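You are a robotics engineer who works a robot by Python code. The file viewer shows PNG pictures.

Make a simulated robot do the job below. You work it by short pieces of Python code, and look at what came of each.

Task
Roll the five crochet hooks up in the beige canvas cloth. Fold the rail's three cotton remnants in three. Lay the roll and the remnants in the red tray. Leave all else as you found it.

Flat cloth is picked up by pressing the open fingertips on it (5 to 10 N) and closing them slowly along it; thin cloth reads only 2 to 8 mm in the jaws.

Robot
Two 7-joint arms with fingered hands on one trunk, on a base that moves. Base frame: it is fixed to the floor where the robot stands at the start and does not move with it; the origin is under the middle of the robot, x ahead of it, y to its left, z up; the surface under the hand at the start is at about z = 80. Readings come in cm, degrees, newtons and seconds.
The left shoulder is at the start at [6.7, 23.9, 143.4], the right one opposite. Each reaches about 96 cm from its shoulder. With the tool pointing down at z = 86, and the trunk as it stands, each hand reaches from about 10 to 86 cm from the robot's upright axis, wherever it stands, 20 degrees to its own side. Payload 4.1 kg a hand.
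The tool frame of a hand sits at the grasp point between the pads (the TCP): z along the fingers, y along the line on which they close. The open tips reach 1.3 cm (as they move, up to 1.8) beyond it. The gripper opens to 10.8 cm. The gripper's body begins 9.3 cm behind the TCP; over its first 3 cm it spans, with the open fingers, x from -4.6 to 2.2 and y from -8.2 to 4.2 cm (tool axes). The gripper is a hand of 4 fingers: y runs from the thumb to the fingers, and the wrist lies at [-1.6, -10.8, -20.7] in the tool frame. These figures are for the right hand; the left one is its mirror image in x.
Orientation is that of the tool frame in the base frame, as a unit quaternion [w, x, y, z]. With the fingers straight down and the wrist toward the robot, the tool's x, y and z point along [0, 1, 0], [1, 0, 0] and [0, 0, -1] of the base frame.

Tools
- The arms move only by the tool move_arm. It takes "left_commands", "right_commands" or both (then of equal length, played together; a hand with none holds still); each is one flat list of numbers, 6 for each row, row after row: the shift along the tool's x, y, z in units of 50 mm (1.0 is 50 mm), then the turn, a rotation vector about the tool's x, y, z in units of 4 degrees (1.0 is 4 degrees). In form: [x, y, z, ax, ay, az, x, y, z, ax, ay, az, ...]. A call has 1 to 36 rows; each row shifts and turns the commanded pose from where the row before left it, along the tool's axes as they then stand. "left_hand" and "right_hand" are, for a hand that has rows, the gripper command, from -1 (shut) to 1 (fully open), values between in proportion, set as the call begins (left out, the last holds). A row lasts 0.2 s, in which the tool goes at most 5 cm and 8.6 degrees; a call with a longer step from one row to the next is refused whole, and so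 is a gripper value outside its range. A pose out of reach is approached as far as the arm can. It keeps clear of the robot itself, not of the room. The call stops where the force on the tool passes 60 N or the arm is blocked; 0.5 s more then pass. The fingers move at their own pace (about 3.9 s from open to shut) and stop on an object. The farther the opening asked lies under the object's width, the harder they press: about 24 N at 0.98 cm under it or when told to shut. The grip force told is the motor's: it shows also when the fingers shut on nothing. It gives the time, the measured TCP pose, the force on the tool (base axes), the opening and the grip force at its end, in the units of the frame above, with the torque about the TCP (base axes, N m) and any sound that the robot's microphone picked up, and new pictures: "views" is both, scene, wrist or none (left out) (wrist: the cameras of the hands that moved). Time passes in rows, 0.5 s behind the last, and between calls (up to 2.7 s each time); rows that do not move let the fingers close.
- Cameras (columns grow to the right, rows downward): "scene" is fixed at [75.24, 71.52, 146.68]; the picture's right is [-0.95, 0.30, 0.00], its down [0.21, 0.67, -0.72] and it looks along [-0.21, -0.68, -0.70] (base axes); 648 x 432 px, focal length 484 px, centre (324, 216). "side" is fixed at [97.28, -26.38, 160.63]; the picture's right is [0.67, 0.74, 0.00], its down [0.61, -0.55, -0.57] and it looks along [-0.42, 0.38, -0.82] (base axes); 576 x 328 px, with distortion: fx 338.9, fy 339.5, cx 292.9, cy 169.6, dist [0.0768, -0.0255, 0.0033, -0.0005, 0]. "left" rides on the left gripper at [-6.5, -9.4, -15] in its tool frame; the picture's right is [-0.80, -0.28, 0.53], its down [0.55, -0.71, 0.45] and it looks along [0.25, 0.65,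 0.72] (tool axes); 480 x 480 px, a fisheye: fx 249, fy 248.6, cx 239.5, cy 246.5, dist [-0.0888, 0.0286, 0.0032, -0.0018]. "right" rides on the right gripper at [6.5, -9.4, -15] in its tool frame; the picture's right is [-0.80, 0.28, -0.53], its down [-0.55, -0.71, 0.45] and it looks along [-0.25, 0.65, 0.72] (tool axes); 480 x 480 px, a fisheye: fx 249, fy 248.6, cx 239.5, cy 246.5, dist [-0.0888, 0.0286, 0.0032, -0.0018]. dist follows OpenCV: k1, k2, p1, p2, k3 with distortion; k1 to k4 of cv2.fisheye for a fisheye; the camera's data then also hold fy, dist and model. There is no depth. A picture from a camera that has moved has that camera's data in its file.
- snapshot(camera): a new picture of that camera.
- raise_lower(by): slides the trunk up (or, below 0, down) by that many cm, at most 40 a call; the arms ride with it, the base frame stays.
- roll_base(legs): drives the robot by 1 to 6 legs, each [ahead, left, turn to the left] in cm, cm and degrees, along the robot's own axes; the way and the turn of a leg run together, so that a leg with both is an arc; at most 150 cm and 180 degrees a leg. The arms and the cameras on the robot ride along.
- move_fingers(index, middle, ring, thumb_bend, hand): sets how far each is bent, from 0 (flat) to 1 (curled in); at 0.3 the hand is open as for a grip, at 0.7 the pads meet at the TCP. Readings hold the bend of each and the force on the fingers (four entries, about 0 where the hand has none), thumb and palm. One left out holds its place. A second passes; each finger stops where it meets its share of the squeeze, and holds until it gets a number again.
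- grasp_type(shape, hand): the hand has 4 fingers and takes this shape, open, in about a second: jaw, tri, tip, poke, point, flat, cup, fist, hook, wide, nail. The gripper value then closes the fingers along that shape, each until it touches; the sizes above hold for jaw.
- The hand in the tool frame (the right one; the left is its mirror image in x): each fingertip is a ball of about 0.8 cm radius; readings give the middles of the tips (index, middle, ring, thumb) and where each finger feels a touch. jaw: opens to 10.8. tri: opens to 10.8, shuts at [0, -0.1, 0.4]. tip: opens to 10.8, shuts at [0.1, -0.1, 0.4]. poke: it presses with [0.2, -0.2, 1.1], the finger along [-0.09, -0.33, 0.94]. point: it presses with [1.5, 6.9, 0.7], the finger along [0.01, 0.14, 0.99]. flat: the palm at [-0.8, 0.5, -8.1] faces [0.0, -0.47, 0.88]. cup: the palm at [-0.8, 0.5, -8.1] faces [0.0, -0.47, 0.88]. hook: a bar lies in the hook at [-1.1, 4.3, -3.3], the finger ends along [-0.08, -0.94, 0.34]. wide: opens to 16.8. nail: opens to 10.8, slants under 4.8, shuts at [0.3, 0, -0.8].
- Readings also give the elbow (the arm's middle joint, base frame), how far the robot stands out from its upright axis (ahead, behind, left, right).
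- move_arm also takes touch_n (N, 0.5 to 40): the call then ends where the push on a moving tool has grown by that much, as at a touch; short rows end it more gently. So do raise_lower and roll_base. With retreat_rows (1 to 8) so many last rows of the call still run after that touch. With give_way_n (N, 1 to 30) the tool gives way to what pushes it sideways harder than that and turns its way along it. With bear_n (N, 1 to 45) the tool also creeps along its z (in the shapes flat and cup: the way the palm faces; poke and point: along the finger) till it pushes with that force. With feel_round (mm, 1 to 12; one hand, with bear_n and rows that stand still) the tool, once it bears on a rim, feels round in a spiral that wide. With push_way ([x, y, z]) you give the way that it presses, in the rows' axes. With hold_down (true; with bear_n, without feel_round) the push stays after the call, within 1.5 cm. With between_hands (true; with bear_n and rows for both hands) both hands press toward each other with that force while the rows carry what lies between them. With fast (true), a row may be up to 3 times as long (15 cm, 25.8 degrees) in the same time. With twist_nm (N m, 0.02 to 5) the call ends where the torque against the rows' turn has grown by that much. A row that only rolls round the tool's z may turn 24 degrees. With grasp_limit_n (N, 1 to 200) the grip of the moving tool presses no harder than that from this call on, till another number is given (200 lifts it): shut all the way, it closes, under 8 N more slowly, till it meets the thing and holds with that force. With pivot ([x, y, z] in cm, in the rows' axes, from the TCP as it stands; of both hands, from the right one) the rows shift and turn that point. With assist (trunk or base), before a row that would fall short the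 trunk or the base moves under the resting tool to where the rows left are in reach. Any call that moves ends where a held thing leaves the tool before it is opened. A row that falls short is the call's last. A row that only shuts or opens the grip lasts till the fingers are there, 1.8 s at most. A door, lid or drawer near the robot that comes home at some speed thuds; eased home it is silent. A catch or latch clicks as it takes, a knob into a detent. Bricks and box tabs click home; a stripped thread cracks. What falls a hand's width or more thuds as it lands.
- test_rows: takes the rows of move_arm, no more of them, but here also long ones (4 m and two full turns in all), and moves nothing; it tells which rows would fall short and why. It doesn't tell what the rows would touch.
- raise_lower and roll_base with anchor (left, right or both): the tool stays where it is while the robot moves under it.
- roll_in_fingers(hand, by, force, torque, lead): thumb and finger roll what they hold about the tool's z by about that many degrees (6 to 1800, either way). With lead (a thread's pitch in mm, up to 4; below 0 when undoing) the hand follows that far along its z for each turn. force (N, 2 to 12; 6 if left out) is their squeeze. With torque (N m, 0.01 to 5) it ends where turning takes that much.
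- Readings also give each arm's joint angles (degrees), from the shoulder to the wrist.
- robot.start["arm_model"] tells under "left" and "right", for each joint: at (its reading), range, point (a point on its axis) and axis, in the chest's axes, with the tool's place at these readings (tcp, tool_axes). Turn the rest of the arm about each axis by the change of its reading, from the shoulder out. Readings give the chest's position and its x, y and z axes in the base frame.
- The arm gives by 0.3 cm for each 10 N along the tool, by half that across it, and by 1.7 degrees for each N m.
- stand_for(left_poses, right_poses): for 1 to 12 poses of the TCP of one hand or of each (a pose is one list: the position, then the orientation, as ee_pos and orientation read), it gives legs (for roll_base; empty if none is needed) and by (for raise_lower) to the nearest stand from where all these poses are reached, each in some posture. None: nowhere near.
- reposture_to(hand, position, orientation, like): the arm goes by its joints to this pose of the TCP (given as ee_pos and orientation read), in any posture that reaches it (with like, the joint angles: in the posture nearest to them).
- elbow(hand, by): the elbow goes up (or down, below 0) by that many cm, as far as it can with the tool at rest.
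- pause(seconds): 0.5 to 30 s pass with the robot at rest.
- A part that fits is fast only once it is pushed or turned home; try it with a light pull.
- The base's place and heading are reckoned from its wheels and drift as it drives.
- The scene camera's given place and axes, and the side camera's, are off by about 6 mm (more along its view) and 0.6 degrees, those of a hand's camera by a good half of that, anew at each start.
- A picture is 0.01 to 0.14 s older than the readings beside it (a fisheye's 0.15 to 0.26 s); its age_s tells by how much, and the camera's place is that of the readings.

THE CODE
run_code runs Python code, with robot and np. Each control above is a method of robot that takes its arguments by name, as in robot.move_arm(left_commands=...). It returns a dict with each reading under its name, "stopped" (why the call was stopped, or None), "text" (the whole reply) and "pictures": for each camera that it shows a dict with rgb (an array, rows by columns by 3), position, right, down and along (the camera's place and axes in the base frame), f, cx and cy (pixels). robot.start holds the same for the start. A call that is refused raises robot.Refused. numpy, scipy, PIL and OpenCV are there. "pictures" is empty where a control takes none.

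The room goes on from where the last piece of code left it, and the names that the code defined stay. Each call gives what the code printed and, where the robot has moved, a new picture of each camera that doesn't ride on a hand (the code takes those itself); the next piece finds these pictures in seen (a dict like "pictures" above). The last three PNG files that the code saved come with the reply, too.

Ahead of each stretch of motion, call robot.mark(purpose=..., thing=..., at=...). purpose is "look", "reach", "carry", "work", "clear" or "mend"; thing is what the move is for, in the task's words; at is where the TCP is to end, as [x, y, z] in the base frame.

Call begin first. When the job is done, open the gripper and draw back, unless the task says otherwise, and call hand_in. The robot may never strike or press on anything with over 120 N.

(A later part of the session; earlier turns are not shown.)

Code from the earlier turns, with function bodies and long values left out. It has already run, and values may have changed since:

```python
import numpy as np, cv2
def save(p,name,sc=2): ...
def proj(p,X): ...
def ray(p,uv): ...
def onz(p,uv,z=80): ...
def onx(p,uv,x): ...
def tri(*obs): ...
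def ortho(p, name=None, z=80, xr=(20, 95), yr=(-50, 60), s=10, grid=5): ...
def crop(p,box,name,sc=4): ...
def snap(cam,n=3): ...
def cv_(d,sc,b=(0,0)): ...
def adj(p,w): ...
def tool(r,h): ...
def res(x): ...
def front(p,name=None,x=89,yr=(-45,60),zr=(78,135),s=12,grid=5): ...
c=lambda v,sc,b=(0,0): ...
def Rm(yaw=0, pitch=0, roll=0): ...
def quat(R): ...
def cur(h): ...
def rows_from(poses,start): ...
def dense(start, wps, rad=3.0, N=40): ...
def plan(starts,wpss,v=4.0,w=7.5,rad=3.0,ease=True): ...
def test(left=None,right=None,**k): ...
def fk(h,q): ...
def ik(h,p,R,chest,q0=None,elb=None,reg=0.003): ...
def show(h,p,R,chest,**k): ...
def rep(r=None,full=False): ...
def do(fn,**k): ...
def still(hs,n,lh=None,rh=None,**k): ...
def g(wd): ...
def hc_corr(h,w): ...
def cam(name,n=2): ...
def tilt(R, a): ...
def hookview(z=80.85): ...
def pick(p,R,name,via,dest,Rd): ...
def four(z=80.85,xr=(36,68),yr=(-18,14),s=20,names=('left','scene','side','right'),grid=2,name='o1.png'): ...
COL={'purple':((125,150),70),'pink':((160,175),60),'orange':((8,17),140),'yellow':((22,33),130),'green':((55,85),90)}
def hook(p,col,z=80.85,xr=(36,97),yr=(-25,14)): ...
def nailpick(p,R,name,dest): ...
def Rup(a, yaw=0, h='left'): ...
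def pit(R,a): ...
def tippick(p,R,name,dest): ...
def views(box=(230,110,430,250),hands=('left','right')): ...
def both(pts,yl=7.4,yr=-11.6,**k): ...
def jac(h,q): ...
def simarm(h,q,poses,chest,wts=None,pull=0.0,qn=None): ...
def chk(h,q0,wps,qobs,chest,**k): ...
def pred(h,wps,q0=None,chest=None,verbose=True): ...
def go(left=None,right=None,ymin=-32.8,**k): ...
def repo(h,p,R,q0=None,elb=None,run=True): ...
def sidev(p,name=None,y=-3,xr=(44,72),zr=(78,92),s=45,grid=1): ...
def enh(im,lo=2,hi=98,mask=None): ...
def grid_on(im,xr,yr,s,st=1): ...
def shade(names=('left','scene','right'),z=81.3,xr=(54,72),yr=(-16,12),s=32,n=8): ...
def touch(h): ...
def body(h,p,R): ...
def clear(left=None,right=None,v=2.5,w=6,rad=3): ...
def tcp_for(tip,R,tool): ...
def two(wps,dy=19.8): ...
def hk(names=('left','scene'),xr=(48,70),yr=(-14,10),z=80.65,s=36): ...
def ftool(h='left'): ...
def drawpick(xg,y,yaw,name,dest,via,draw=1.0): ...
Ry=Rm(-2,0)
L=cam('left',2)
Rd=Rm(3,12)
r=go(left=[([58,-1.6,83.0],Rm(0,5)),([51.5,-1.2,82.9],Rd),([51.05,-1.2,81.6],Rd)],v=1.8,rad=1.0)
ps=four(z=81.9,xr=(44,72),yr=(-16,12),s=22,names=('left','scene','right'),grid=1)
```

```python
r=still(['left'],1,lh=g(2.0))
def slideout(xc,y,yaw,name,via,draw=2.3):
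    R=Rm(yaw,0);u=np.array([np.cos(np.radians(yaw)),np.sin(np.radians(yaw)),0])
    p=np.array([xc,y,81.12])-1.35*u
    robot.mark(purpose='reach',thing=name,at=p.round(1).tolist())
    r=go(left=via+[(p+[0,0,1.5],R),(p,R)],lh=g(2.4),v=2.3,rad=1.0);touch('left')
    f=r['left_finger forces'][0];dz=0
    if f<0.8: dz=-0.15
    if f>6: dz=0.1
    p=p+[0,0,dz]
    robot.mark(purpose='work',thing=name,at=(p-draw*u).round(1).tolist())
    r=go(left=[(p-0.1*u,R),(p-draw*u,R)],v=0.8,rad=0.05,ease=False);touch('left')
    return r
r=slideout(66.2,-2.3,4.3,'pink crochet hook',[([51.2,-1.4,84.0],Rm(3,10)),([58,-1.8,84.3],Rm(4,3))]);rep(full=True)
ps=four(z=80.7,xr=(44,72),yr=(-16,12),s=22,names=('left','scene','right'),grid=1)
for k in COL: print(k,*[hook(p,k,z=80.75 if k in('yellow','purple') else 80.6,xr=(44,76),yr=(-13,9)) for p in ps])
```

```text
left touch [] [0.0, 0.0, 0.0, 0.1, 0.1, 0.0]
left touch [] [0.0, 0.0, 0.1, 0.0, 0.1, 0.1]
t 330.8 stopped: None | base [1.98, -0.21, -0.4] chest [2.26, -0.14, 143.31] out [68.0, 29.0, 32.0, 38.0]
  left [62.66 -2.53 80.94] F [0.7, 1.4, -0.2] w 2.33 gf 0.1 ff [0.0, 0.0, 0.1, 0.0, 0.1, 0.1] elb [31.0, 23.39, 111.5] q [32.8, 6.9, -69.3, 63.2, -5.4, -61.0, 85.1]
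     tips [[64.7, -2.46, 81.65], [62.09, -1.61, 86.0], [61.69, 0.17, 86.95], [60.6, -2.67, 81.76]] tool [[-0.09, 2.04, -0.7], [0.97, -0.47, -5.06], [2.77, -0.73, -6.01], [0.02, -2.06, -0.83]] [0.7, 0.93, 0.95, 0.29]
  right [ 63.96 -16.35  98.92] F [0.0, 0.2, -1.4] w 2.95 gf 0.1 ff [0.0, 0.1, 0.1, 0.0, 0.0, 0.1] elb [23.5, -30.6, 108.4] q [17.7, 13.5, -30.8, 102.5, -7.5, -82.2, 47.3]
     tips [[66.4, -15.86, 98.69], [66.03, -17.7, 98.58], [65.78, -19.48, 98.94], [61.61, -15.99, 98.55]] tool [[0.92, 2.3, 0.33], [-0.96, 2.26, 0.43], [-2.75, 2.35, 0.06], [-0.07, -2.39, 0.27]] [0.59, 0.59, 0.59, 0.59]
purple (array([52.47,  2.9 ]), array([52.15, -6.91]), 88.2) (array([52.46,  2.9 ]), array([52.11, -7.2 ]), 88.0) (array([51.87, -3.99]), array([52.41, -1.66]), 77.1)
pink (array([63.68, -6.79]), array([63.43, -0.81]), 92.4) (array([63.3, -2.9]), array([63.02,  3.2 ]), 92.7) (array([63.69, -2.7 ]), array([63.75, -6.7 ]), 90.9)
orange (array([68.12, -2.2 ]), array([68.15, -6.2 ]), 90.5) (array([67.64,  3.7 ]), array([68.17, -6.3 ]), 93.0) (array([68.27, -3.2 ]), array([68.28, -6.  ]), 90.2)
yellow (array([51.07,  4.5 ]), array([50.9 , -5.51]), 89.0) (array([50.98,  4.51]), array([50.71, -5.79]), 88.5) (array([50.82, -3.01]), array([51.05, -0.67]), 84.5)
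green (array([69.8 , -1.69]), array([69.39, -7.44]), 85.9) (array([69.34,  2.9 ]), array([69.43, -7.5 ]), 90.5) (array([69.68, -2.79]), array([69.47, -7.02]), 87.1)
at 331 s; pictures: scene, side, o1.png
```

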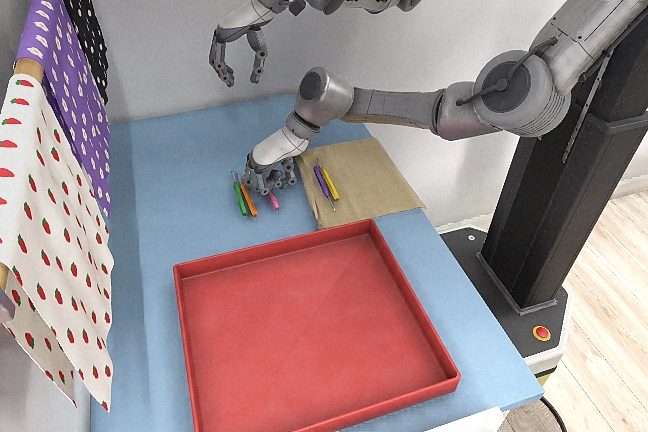

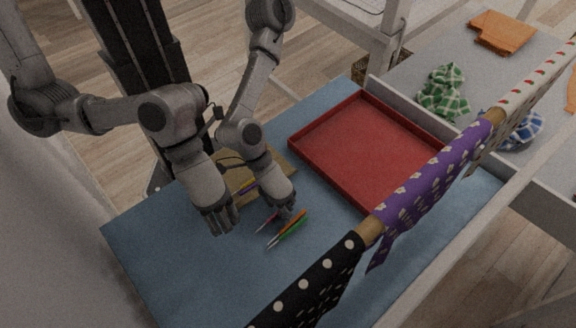

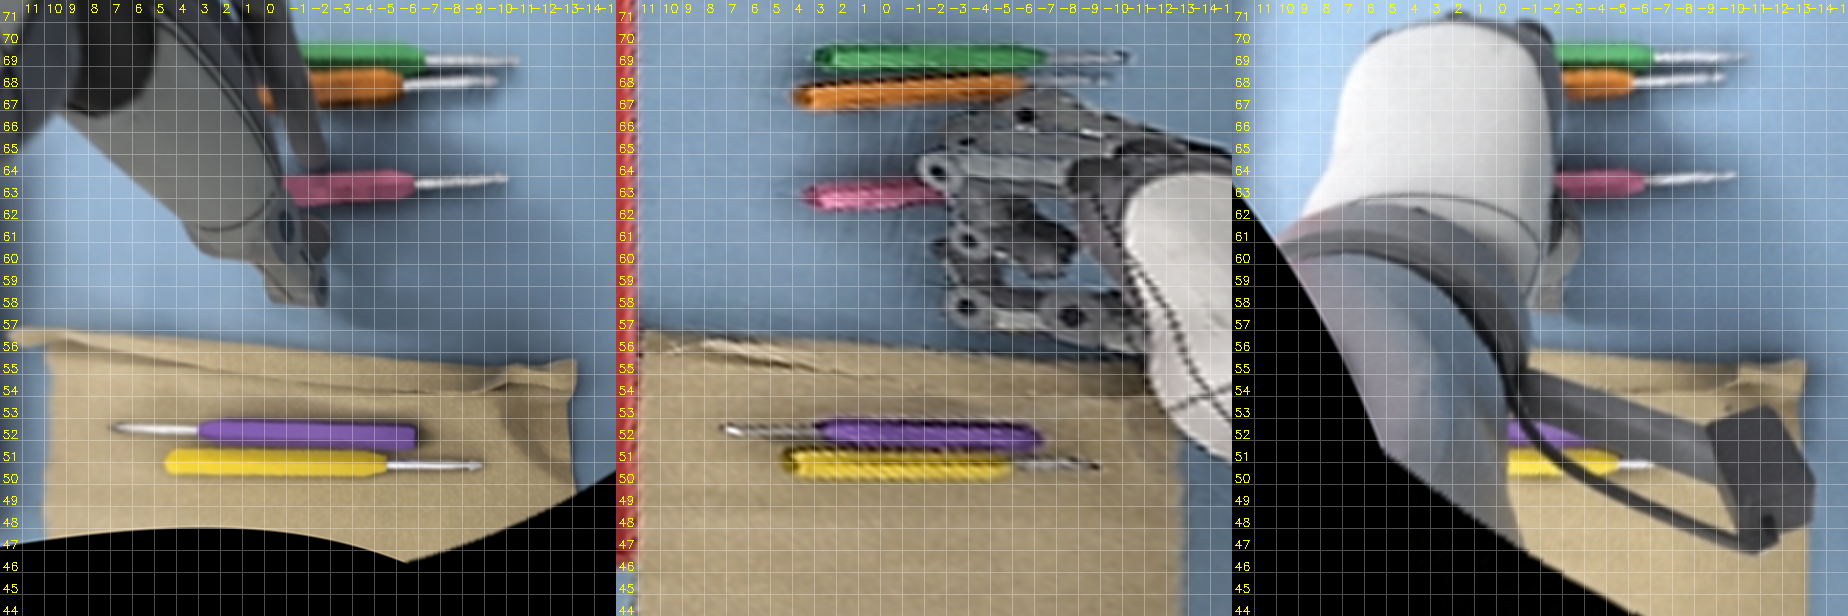

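```python
robot.mark(purpose='reach',thing='pink crochet hook',at=[63.1,-2.6,80.3])
Rk=Rm(2.5,0)
def nailgo(p,R,name,dest,pre=None):
    r=go(left=([(pre,R)] if pre is not None else [])+[([p[0],p[1],80.2],R)],v=0.6,rad=0.2)
    r=still(['left'],2,bear_n=3);touch('left')
    r=still(['left'],1,lh=-1,grasp_limit_n=5,bear_n=3);touch('left');print('w',r['left_grip_width'],cur('left')[0])
    robot.mark(purpose='carry',thing=name,at=dest)
    q=cur('left')[0]
    r=go(left=[([q[0],q[1],82.2],R)],v=0.8,ease=False);touch('left');print('w',r['left_grip_width'])
    return r
r=nailgo([63.1,-2.6],Rk,'pink crochet hook',[49.7,-1.5,81.5],pre=[63.05,-2.6,80.85])
if 0.4<r['left_grip_width']<1.7:
    Rd=Rm(3,12)
    r=go(left=[([58,-2.2,83.1],Rm(3,5)),([50.3,-1.5,83.1],Rd),([49.7,-1.5,82.0],Rd)],v=1.8,rad=1.0);rep(full=True);touch('left')
ps=four(z=82.3,xr=(44,72),yr=(-16,12),s=22,names=('left','scene','right'),grid=1)
print(*[hook(p,'pink',z=82.3,xr=(44,62),yr=(-13,9)) for p in ps])
```

```text
left touch [] [0.3, 0.1, 0.1, 0.0, 0.0, 0.1]
   > left_touch: [[-0.29, 0.6, -0.55], -, -, [-0.25, -0.59, -0.62]]
left touch [('idx', [63.67, -2.82, 80.81]), ('thumb', [62.48, -2.83, 80.88])] [4.9, 0.1, 0.0, 0.0, 4.5, 0.1]
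w 0.57 [63.06 -2.56 80.26]
   > left_touch: [[-0.26, 0.6, -0.58], -, -, [-0.22, -0.57, -0.6]]
left touch [('idx', [63.7, -2.81, 82.83]), ('thumb', [62.53, -2.82, 82.85])] [5.1, 0.0, 0.0, 0.1, 4.4, 0.0]
w 0.57
   > left_touch: [[-0.29, 0.58, -0.6], -, -, [-0.25, -0.64, -0.62]]
t 338.1 stopped: None | base [1.98, -0.21, -0.4] chest [2.19, -0.14, 143.33] out [68.0, 29.0, 37.0, 38.0]
  left [49.63 -1.46 81.96] F [0.2, 2.1, 1.1] w 0.57 gf 5.4 ff [4.9, 0.0, 0.0, 0.0, 4.4, 0.0] elb [21.6, 29.4, 107.4] q [17.4, 14.0, -76.8, 83.0, -31.2, -71.1, 95.5]
     tips [[50.59, -1.66, 82.86], [47.99, -0.64, 87.81], [47.59, 1.09, 88.58], [48.26, -1.74, 82.62]] tool [[-0.24, 1.11, -0.69], [0.92, -0.36, -6.05], [2.67, -0.51, -6.86], [-0.21, -1.22, -0.93]] [0.72, 1.0, 1.0, 0.29]
  right [ 63.97 -16.35  98.9 ] F [0.3, 0.0, 0.3] w 2.95 gf 0.0 ff [0.0, 0.0, 0.0, 0.0, 0.1, 0.0] elb [23.5, -30.6, 108.4] q [17.8, 13.5, -30.8, 102.3, -7.4, -82.1, 47.3]
     tips [[66.41, -15.86, 98.67], [66.04, -17.7, 98.56], [65.79, -19.48, 98.92], [61.62, -15.99, 98.53]] tool [[0.92, 2.3, 0.33], [-0.96, 2.26, 0.43], [-2.75, 2.35, 0.06], [-0.07, -2.39, 0.27]] [0.59, 0.59, 0.59, 0.59]
left touch [('idx', [50.09, -1.73, 82.67]), ('thumb', [48.89, -1.75, 82.43])] [4.9, 0.0, 0.0, 0.0, 4.4, 0.0]
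(array([49.85, -5.8 ]), array([49.94, -0.59]), 89.0) (array([49.53, -1.33]), array([49.23,  4.2 ]), 93.1) (array([49.55, -1.46]), array([50.01, -5.72]), 96.1)
at 338 s; pictures: scene, side, o1.png
```

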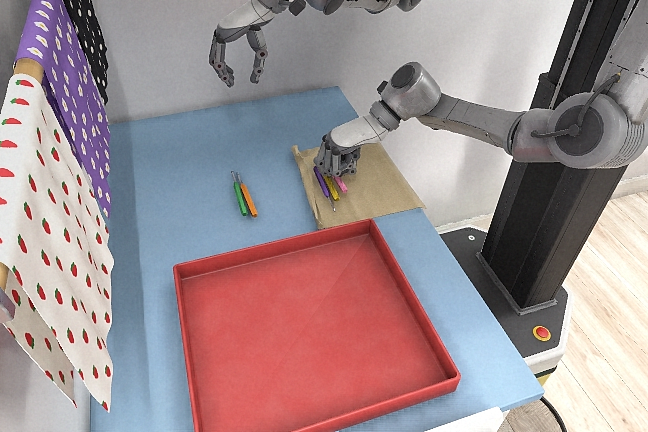

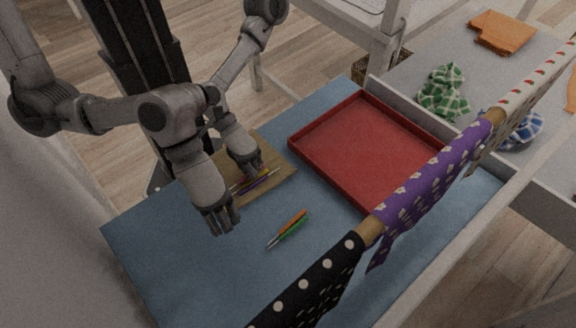

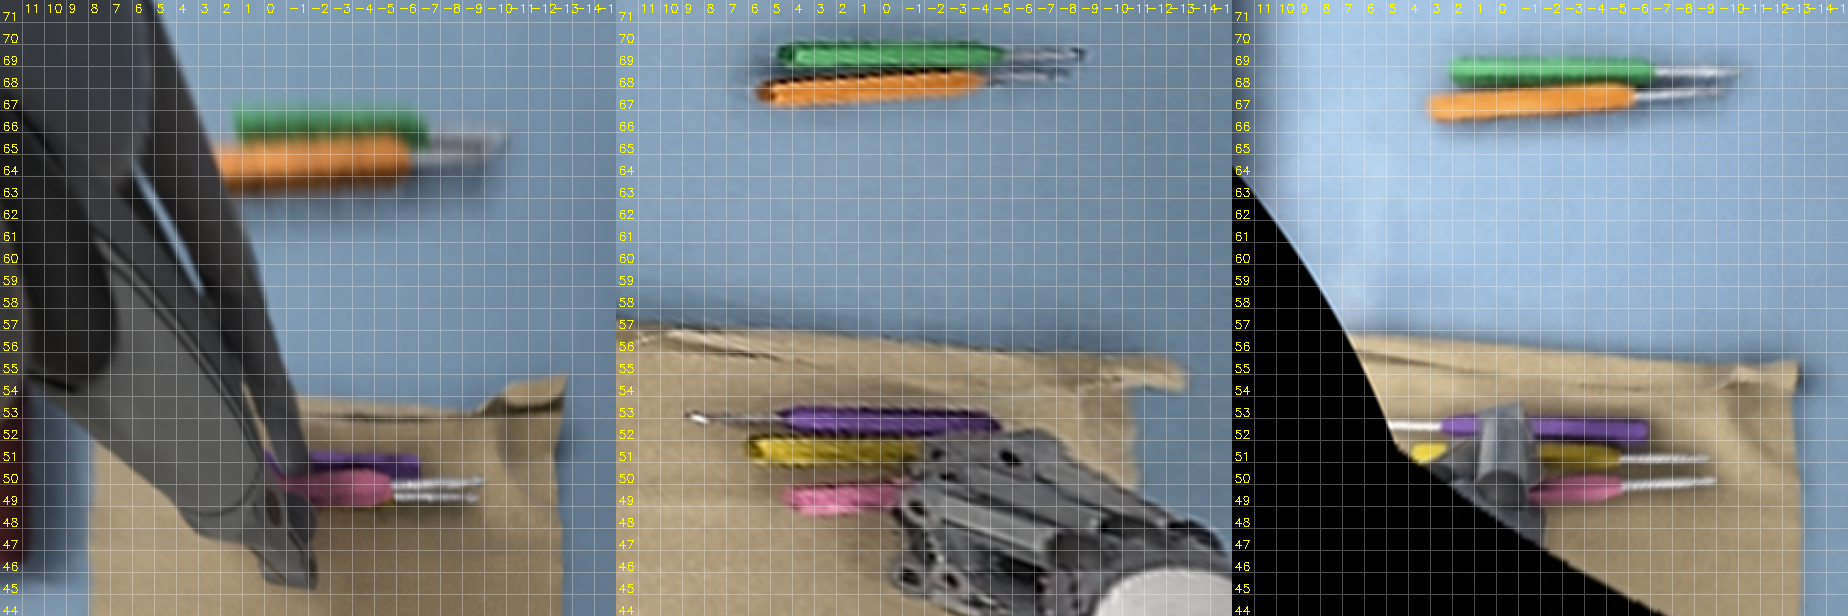

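```python
r=go(left=[([49.68,-1.4,81.45],Rm(-1.8,12))],v=0.4,w=2.5,ease=False)
r=still(['left'],1,lh=g(2.0))
r=slideout(67.95,-2.3,3.3,'orange crochet hook',[([49.9,-1.4,84.0],Rm(-1,10)),([59,-1.8,84.3],Rm(2,3))]);rep(full=True)
ps=four(z=80.7,xr=(44,72),yr=(-16,12),s=22,names=('left','scene','right'),grid=1)
for k in COL: print(k,*[hook(p,k,z=80.75 if k in('yellow','purple','pink') else 80.6,xr=(44,76),yr=(-13,9)) for p in ps])
```

```text
> left_touch: [[-0.29, 0.61, -0.61], -, -, [-0.19, -0.73, -0.62]]
left touch [] [0.1, 0.1, 0.0, 0.0, 0.0, 0.1]
left touch [] [0.0, 0.0, 0.0, 0.1, 0.1, 0.0]
t 344.8 stopped: None | base [1.98, -0.21, -0.4] chest [2.25, -0.16, 143.35] out [69.0, 29.0, 31.0, 38.0]
  left [64.33 -2.5  80.97] F [1.1, 1.5, -1.5] w 2.27 gf 0.1 ff [0.0, 0.0, 0.0, 0.1, 0.1, 0.0] elb [31.9, 22.8, 112.2] q [34.4, 6.3, -68.6, 59.9, -3.7, -58.1, 83.0]
     tips [[66.37, -2.59, 81.71], [63.93, -1.68, 86.06], [63.51, 0.14, 86.91], [62.36, -2.63, 81.76]] tool [[-0.2, 2.03, -0.74], [0.85, -0.35, -5.09], [2.69, -0.66, -5.94], [-0.02, -1.97, -0.79]] [0.7, 0.93, 0.95, 0.28]
  right [ 63.93 -16.37  98.91] F [2.1, 0.4, -0.8] w 2.95 gf 0.0 ff [0.0, 0.1, 0.1, 0.0, 0.0, 0.0] elb [23.5, -30.6, 108.4] q [17.7, 13.5, -30.8, 102.4, -7.5, -82.1, 47.3]
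     tips [[66.37, -15.88, 98.68], [66.0, -17.72, 98.57], [65.75, -19.5, 98.93], [61.58, -16.01, 98.54]] tool [[0.92, 2.3, 0.33], [-0.96, 2.26, 0.43], [-2.75, 2.35, 0.06], [-0.07, -2.39, 0.27]] [0.59, 0.59, 0.59, 0.59]
purple (array([52.48,  3.  ]), array([52.16, -6.9 ]), 88.1) (array([52.45,  2.9 ]), array([52.12, -7.21]), 88.1) (array([52.51, -0.28]), array([52.12, -6.71]), 86.6)
pink (array([50.04,  3.99]), array([49.47, -5.88]), 86.7) (array([49.52,  4.1 ]), array([49.48, -6.1 ]), 89.8) (array([49.61, -1.2 ]), array([49.6, -5.8]), 89.9)
orange (array([65.36, -6.39]), array([65.1 , -1.01]), 92.7) (array([64.77, -3.  ]), array([64.44,  3.5 ]), 92.9) (array([65.25, -3.39]), array([65.21, -6.2 ]), 89.1)
yellow (array([51.04,  4.5 ]), array([50.92, -5.5 ]), 89.3) (array([51.02,  4.6 ]), array([50.81, -5.8 ]), 88.8) (array([51.  , -0.79]), array([50.93, -5.41]), 89.1)
green (array([69.74, -2.27]), array([69.5 , -7.31]), 87.4) (array([69.62,  2.8 ]), array([69.69, -7.2 ]), 90.4) (array([69.79, -3.09]), array([69.66, -7.01]), 88.1)
at 345 s; pictures: scene, side, o1.png
```

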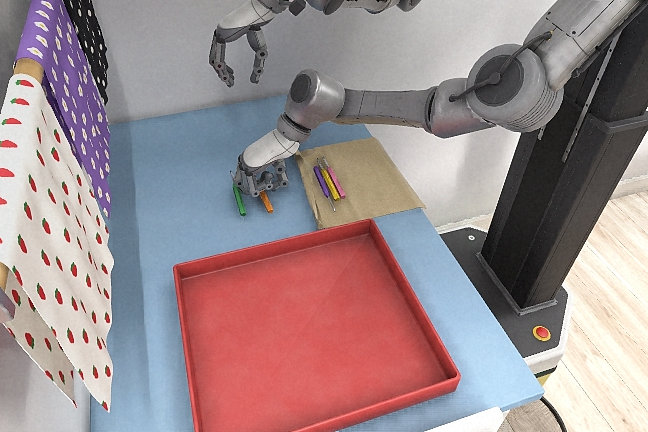

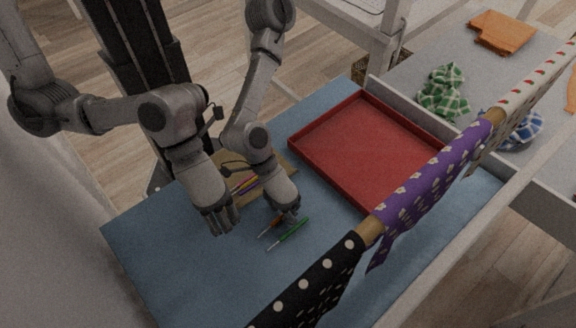

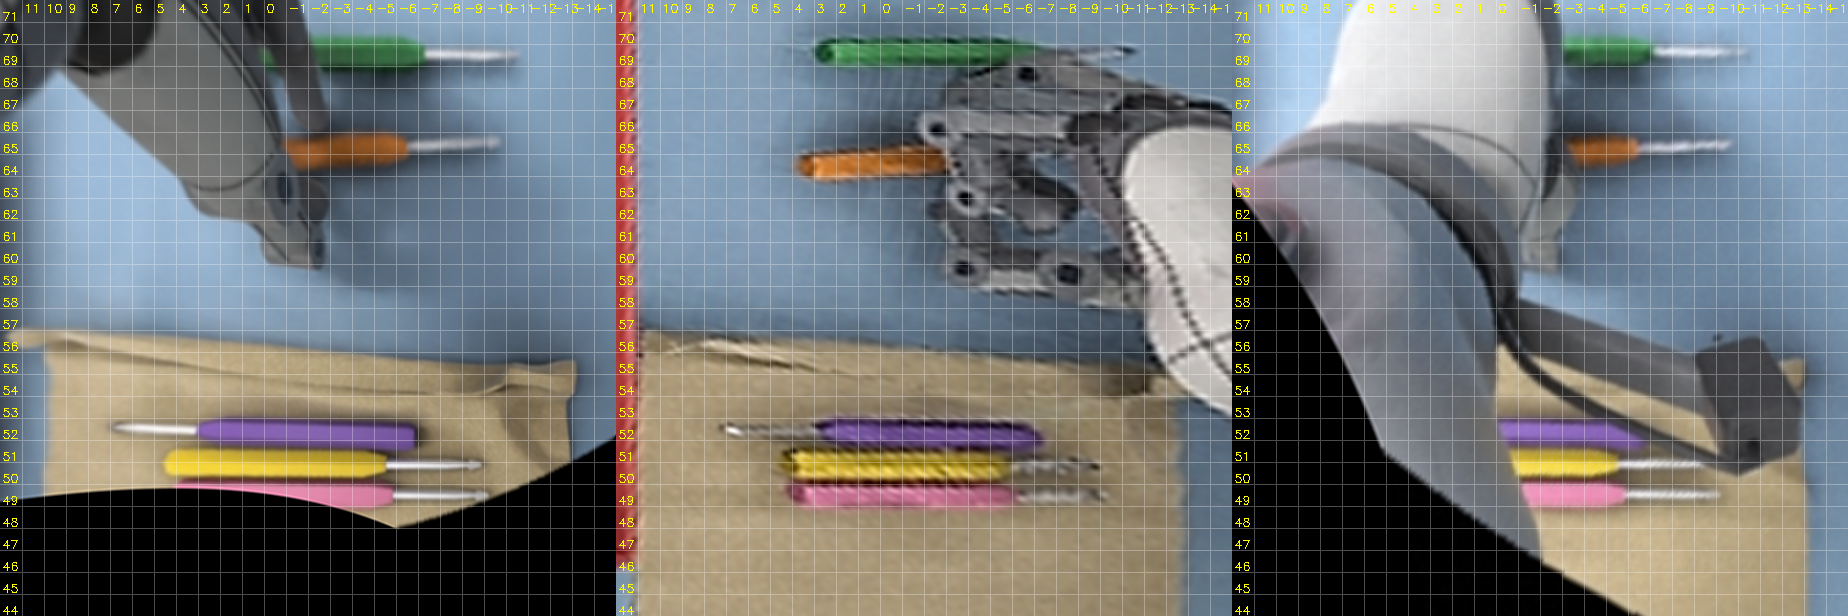

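```python
robot.mark(purpose='reach',thing='orange crochet hook',at=[64.75,-2.3,80.3])
Rk=Rm(3,0)
r=nailgo([64.75,-2.3],Rk,'orange crochet hook',[51.65,-1.7,81.6],pre=[64.7,-2.35,80.85])
if 0.4<r['left_grip_width']<1.7:
    Rd=Rm(-1.5,0)
    r=go(left=[([59,-2.0,83.2],Rm(1,0)),([52.2,-1.7,83.2],Rd),([51.65,-1.7,82.3],Rd)],v=1.8,rad=1.0);rep(full=True);touch('left')
ps=four(z=82.8,xr=(44,72),yr=(-16,12),s=22,names=('left','scene','right'),grid=1)
print(*[hook(p,'orange',z=82.8,xr=(44,62),yr=(-13,9)) for p in ps])
```

```text
> left_touch: [[-0.58, 1.72, 0.07], -, -, -]
   > left_touch: [[-0.63, 1.57, 0.11], -, -, [-0.49, -1.6, 0.1]]
left touch [('idx', [66.41, -2.84, 79.98]), ('thumb', [63.24, -2.88, 80.0])] [3.7, 0.0, 0.0, 0.1, 1.1, 0.1]
   > left_touch: [[-0.39, 0.85, -0.36], -, -, [-0.22, -0.51, -0.82]]
left touch [('idx', [65.66, -2.65, 80.39]), ('thumb', [64.3, -2.55, 80.85])] [7.5, 0.0, 0.0, 0.0, 4.5, 0.1]
w 0.99 [64.79 -2.31 80.03]
   > left_touch: [[-0.33, 0.64, -0.65], -, -, [-0.23, -0.52, -0.7]]
left touch [('idx', [65.42, -2.63, 82.79]), ('thumb', [64.25, -2.59, 82.84])] [3.4, 0.0, 0.0, 0.0, 3.3, 0.0]
w 0.88
   > left_touch: [[-0.27, 0.72, -0.67], -, -, [-0.17, -0.44, -0.68]]
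t 352.0 stopped: None | base [1.98, -0.21, -0.4] chest [2.2, -0.14, 143.32] out [68.0, 29.0, 37.0, 38.0]
  left [51.6  -1.64 82.27] F [2.3, 2.0, 0.7] w 0.88 gf 4.5 ff [3.4, 0.0, 0.0, 0.1, 3.3, 0.1] elb [24.9, 29.5, 108.7] q [22.1, 14.6, -72.7, 85.7, -12.5, -69.9, 82.7]
     tips [[52.87, -1.94, 83.06], [51.35, -0.64, 88.46], [50.94, 1.21, 89.31], [50.44, -1.81, 83.15]] tool [[-0.27, 1.28, -0.79], [1.0, -0.26, -6.19], [2.84, -0.71, -7.04], [-0.19, -1.15, -0.88]] [0.72, 1.0, 1.0, 0.29]
  right [ 63.97 -16.35  98.99] F [1.9, -0.1, -1.5] w 2.95 gf 0.2 ff [0.0, 0.0, 0.0, 0.0, 0.0, 0.0] elb [23.6, -30.6, 108.4] q [17.8, 13.5, -30.8, 102.4, -7.4, -82.2, 47.3]
     tips [[66.41, -15.86, 98.76], [66.04, -17.7, 98.65], [65.79, -19.48, 99.01], [61.62, -15.99, 98.62]] tool [[0.92, 2.3, 0.33], [-0.96, 2.26, 0.43], [-2.75, 2.35, 0.06], [-0.07, -2.39, 0.27]] [0.59, 0.59, 0.59, 0.59]
left touch [('idx', [52.31, -1.93, 82.94]), ('thumb', [51.16, -1.8, 82.95])] [3.4, 0.0, 0.0, 0.1, 3.3, 0.1]
(array([51.99, -0.97]), array([51.45, -5.83]), 83.7) (array([51.84,  6.07]), array([51.56, -1.82]), 88.0) (array([51.86, -2.11]), array([51.75, -5.61]), 88.1)
at 352 s; pictures: scene, side, o1.png
```

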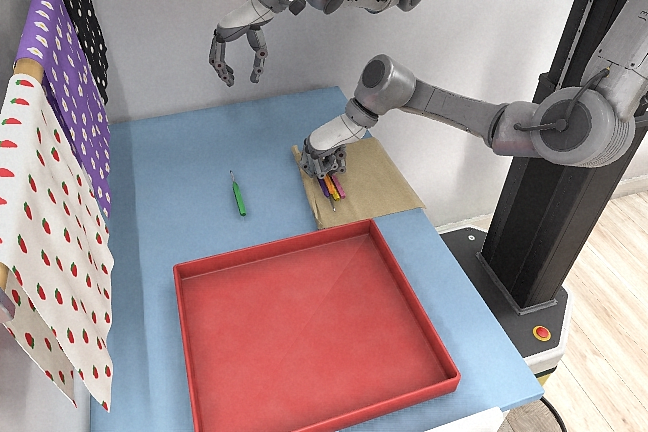

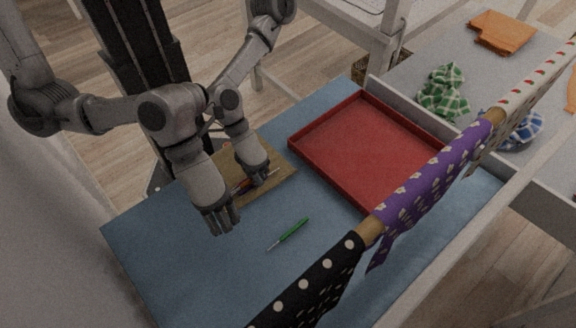

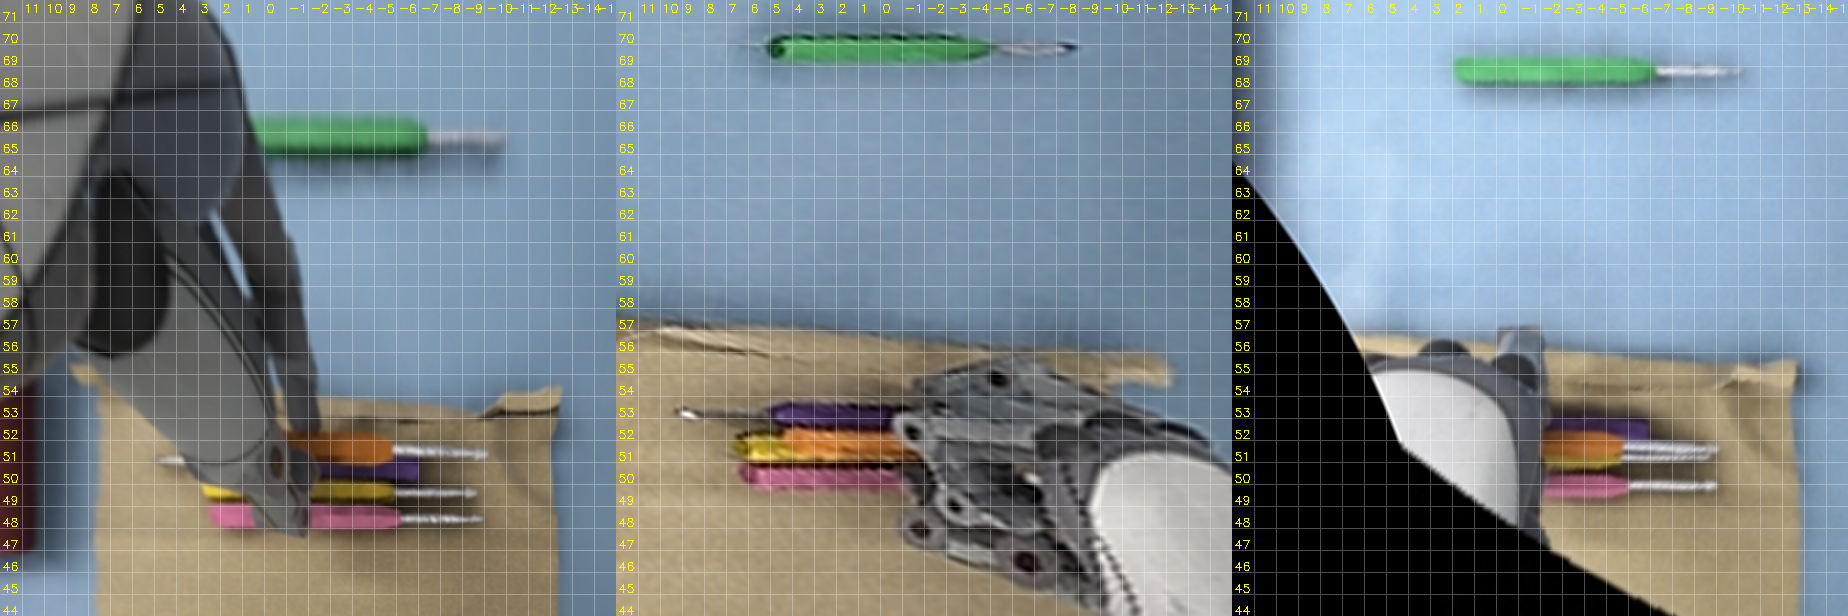

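```python
r=go(left=[([51.53,-1.65,81.6],Rm(-1,0))],v=0.5,ease=False);touch('left')
r=still(['left'],1,lh=g(2.0))
robot.mark(purpose='reach',thing='green crochet hook',at=[69.7,-3.0,80.3])
Rk=Rm(0,0)
r=go(left=[([51.7,-1.7,84.4],Rm(-1,0)),([62,-2.5,84.6],Rk),([69.6,-3.0,82.6],Rk),([69.7,-3.0,81.2],Rk)],lh=g(2.4),v=2.6,rad=1.2)
ps=four(z=80.7,xr=(44,72),yr=(-16,12),s=22,names=('left','scene','right'),grid=1)
for k in COL: print(k,*[hook(p,k,z={'green':80.6,'orange':81.85}.get(k,80.75),xr=(44,76),yr=(-13,9)) for p in ps])
r=nailgo([69.7,-3.0],Rk,'green crochet hook',[50.3,-1.7,82.3])
if 0.4<r['left_grip_width']<1.7:
    Rd=Rm(-1,20)
    r=go(left=[([60,-2.4,84.0],Rm(-1,8)),([51.0,-1.7,84.2],Rd),([50.45,-1.7,83.0],Rd)],v=2.0,rad=1.0);rep(full=True);touch('left')
ps=four(z=83.5,xr=(44,72),yr=(-16,12),s=22,names=('left','scene','right'),grid=1,name='o2.png')
print(*[hook(p,'green',z=83.5,xr=(44,62),yr=(-13,9)) for p in ps])
```

```text
> left_touch: [[-0.32, 0.67, -0.71], -, -, [-0.25, -0.45, -0.69]]
left touch [('idx', [52.22, -2.09, 82.3]), ('thumb', [51.11, -1.99, 82.28])] [3.4, 0.0, 0.0, 0.1, 3.3, 0.0]
purple (array([53.32, -4.8 ]), array([53.3, -6.5]), 89.3) (array([53.17,  2.81]), array([52.78, -7.21]), 87.8) (array([53.04, -3.37]), array([52.77, -6.81]), 85.4)
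pink None (array([49.13,  4.  ]), array([49.09, -6.1 ]), 89.8) (array([49.08, -3.39]), array([49.26, -5.81]), 94.2)
orange None (array([52.22,  5.32]), array([51.81, -4.9 ]), 87.7) (array([51.74, -3.61]), array([51.69, -5.9 ]), 88.8)
yellow None (array([50.49,  4.61]), array([50.3, -5.9]), 88.9) (array([50.43, -3.3 ]), array([50.49, -5.51]), 91.5)
green (array([69.78, -1.78]), array([69.46, -7.22]), 86.7) (array([69.66,  2.9 ]), array([69.59, -3.9 ]), 89.4) (array([69.61, -3.87]), array([69.79, -7.02]), 93.2)
   > left_touch: [[-0.56, 1.72, 0.11], -, -, [-0.48, -1.61, 0.21]]
left touch [('idx', [71.38, -3.54, 80.0]), ('thumb', [68.05, -3.47, 79.9])] [2.2, 0.0, 0.1, 0.0, 0.9, 0.0]
   > left_touch: [[-0.29, 0.66, -0.62], -, -, [-0.2, -0.53, -0.56]]
left touch [('idx', [70.31, -3.26, 80.8]), ('thumb', [69.12, -3.17, 80.74])] [4.3, 0.1, 0.1, 0.0, 4.2, 0.1]
w 0.75 [69.65 -2.97 80.18]
   > left_touch: [[-0.35, 0.7, -0.57], -, -, [-0.15, -0.57, -0.74]]
left touch [('idx', [70.34, -3.31, 82.8]), ('thumb', [69.07, -3.1, 82.97])] [4.3, 0.0, 0.0, 0.0, 4.2, 0.0]
w 0.77
   > left_touch: [[-0.3, 0.7, -0.59], -, -, [-0.25, -0.58, -0.74]]
t 364.8 stopped: None | base [1.98, -0.21, -0.4] chest [2.18, -0.13, 143.4] out [68.0, 29.0, 37.0, 38.0]
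  left [50.47 -1.83 83.01] F [0.3, 0.8, -0.8] w 0.77 gf 4.9 ff [4.4, 0.0, 0.0, 0.0, 4.3, 0.0] elb [20.4, 29.9, 107.2] q [15.5, 14.4, -76.0, 81.0, -42.1, -66.0, 98.0]
     tips [[51.38, -2.15, 84.16], [48.17, -0.84, 88.61], [47.62, 0.9, 89.29], [49.11, -1.98, 83.47]] tool [[-0.31, 1.25, -0.78], [0.94, -0.31, -6.06], [2.67, -0.62, -6.89], [-0.17, -1.12, -0.89]] [0.72, 1.0, 1.0, 0.29]
  right [ 63.96 -16.34  98.98] F [2.1, -0.1, 1.1] w 2.95 gf 0.1 ff [0.1, 0.1, 0.0, 0.0, 0.1, 0.0] elb [23.5, -30.6, 108.5] q [17.8, 13.5, -30.8, 102.3, -7.4, -82.0, 47.3]
     tips [[66.4, -15.85, 98.75], [66.03, -17.69, 98.64], [65.78, -19.47, 99.0], [61.61, -15.98, 98.61]] tool [[0.92, 2.3, 0.33], [-0.96, 2.26, 0.43], [-2.75, 2.35, 0.06], [-0.07, -2.39, 0.27]] [0.59, 0.59, 0.59, 0.59]
left touch [('idx', [50.93, -2.13, 83.8]), ('thumb', [49.67, -2.07, 83.51])] [4.4, 0.0, 0.0, 0.0, 4.3, 0.0]
(array([50.99, -1.16]), array([50.1 , -6.14]), 79.9) (array([50.66,  3.8 ]), array([50.48, -1.79]), 88.2) (array([50.34, -1.98]), array([50.48, -5.9 ]), 92.1)
at 365 s; pictures: scene, side, o1.png, o2.png
```

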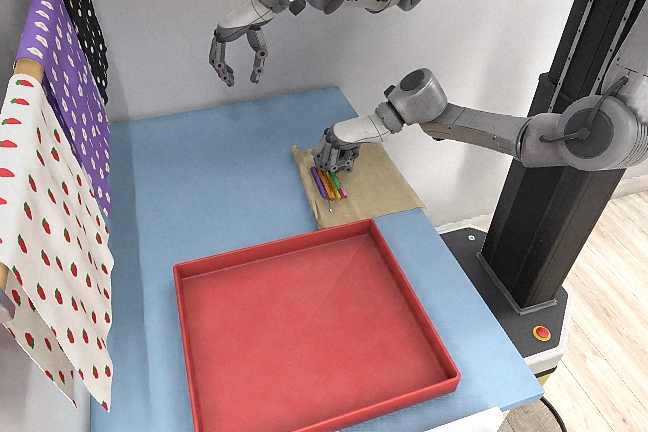

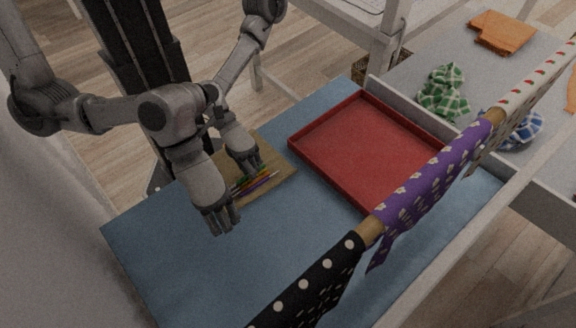

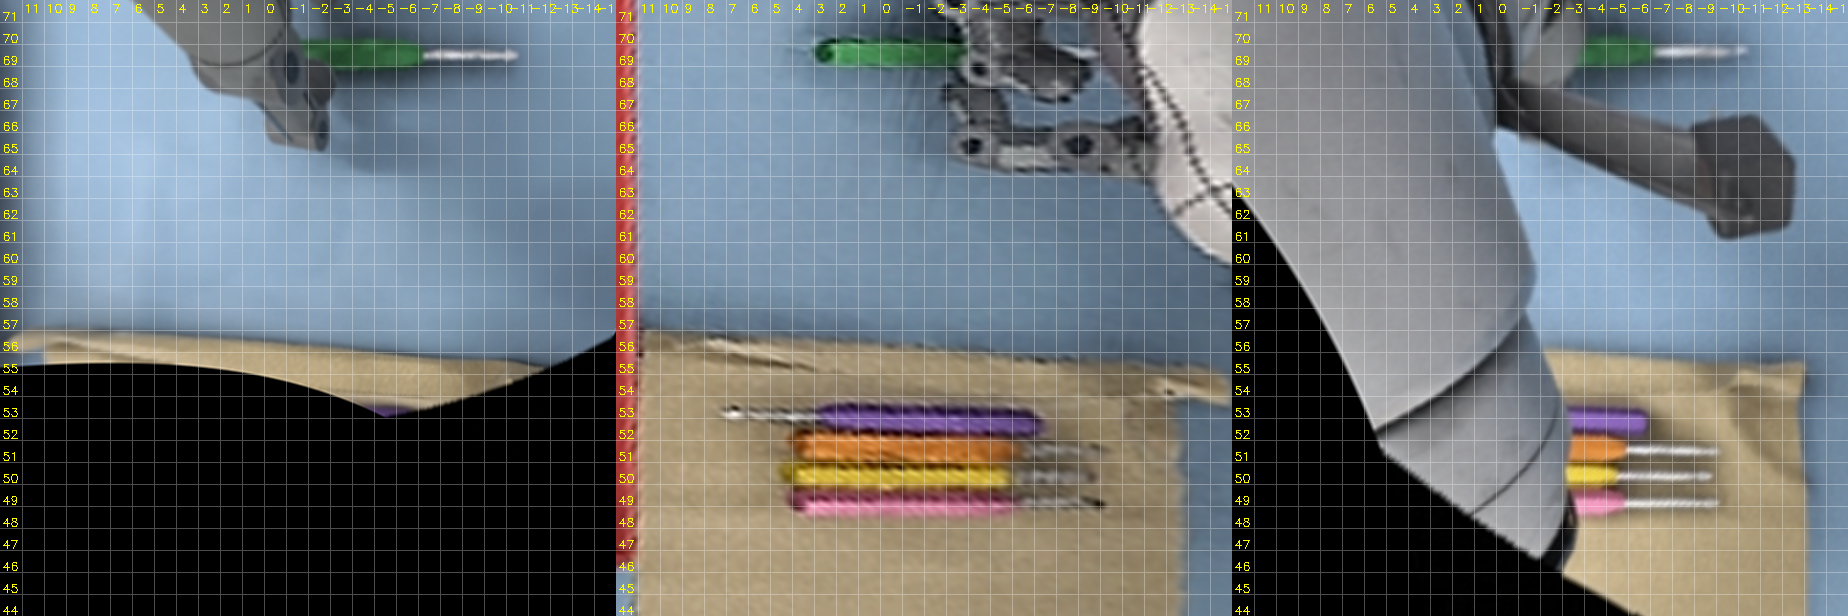

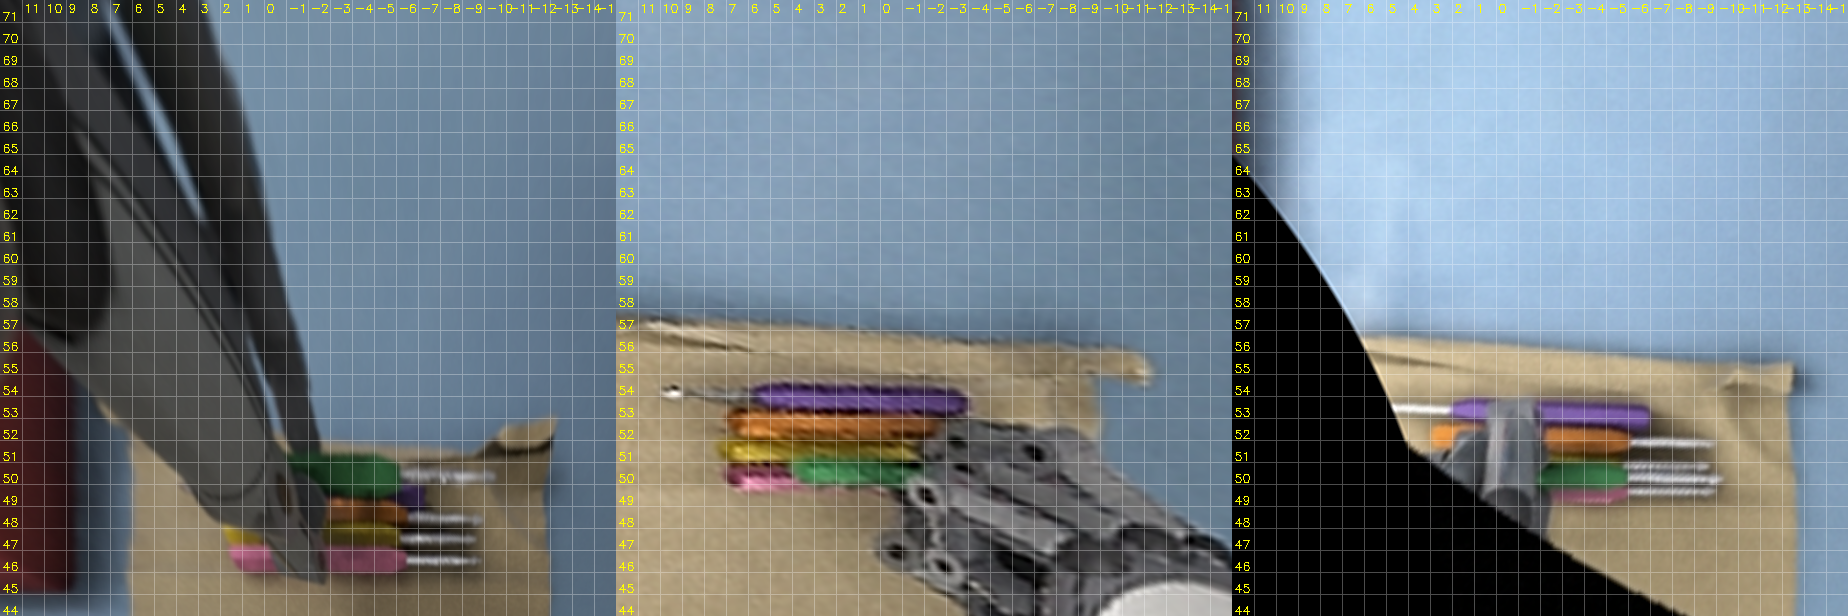

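```python
Rd=Rm(6,5)
r=go(left=[([50.5,-1.6,82.4],Rm(4,9)),([50.5,-1.5,81.7],Rd)],v=0.5,w=4,rad=0.4);touch('left');rep(full=True)
r=still(['left'],1,lh=g(1.7))
robot.mark(purpose='clear',thing='green crochet hook',at=[52,3,86])
r=go(left=[([50.5,-1.5,84.3],Rd),([53.5,6.5,86.5],Rm(0,0))],v=1.8,rad=1.2)
ps=four(z=80.9,xr=(42,62),yr=(-16,13),s=22,names=('left','scene','right'),grid=1)
for k in COL: print(k,*[hook(p,k,z={'green':81.9}.get(k,80.75),xr=(44,76),yr=(-13,9)) for p in ps])
Sx,pp=views(box=(260,120,440,240))
```

```text
> left_touch: [[-0.29, 0.74, -0.57], -, -, [-0.2, -0.55, -0.68]]
left touch [('idx', [51.22, -1.68, 82.34]), ('thumb', [49.92, -1.72, 82.34])] [4.3, 0.0, 0.0, 0.0, 4.2, 0.0]
t 366.5 stopped: None | base [1.98, -0.21, -0.4] chest [2.19, -0.15, 143.41] out [68.0, 29.0, 35.0, 38.0]
  left [50.51 -1.46 81.71] F [0.2, -0.1, 1.0] w 0.77 gf 4.9 ff [4.3, 0.0, 0.0, 0.0, 4.2, 0.0] elb [20.9, 27.5, 107.0] q [16.0, 10.8, -69.6, 82.4, -24.9, -71.5, 88.0]
     tips [[51.71, -1.65, 82.6], [49.56, -0.62, 87.72], [49.0, 1.06, 88.52], [49.34, -1.76, 82.49]] tool [[-0.31, 1.25, -0.78], [0.94, -0.31, -6.06], [2.67, -0.62, -6.89], [-0.17, -1.12, -0.89]] [0.72, 1.0, 1.0, 0.29]
  right [ 63.96 -16.35  98.98] F [2.0, 0.0, 0.8] w 2.95 gf 0.0 ff [0.0, 0.1, 0.0, 0.0, 0.1, 0.0] elb [23.5, -30.6, 108.5] q [17.8, 13.5, -30.8, 102.3, -7.4, -82.0, 47.3]
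     tips [[66.4, -15.86, 98.75], [66.03, -17.7, 98.64], [65.78, -19.48, 99.0], [61.61, -15.99, 98.61]] tool [[0.92, 2.3, 0.33], [-0.96, 2.26, 0.43], [-2.75, 2.35, 0.06], [-0.07, -2.39, 0.27]] [0.59, 0.59, 0.59, 0.59]
purple (array([53.42,  3.  ]), array([52.89, -6.8 ]), 86.9) (array([53.32,  2.71]), array([53.19,  1.49]), 83.7) (array([53.33,  2.91]), array([52.89, -6.81]), 87.5)
pink (array([47.98,  4.11]), array([47.73, -5.8 ]), 88.5) (array([47.89,  4.01]), array([47.71, -0.  ]), 87.4) (array([47.84,  0.61]), array([47.74, -5.8 ]), 89.2)
orange (array([52.25,  4.02]), array([51.69, -5.88]), 86.8) (array([52.24,  4.19]), array([51.69,  0.4 ]), 81.8) (array([52.07,  4.  ]), array([51.65, -5.79]), 87.5)
yellow (array([49.55,  4.6 ]), array([49.25, -5.41]), 88.3) (array([49.42,  4.61]), array([49.24,  0.6 ]), 87.5) (array([49.38,  3.01]), array([49.21, -5.49]), 88.9)
green (array([50.5,  4. ]), array([50.18, -5.21]), 88.0) (array([51.02,  5.3 ]), array([51. ,  1.3]), 89.6) (array([50.92,  3.8 ]), array([50.6, -5.6]), 88.1)
at 370 s; pictures: scene, side, o1.png, c1.png, l.png
```

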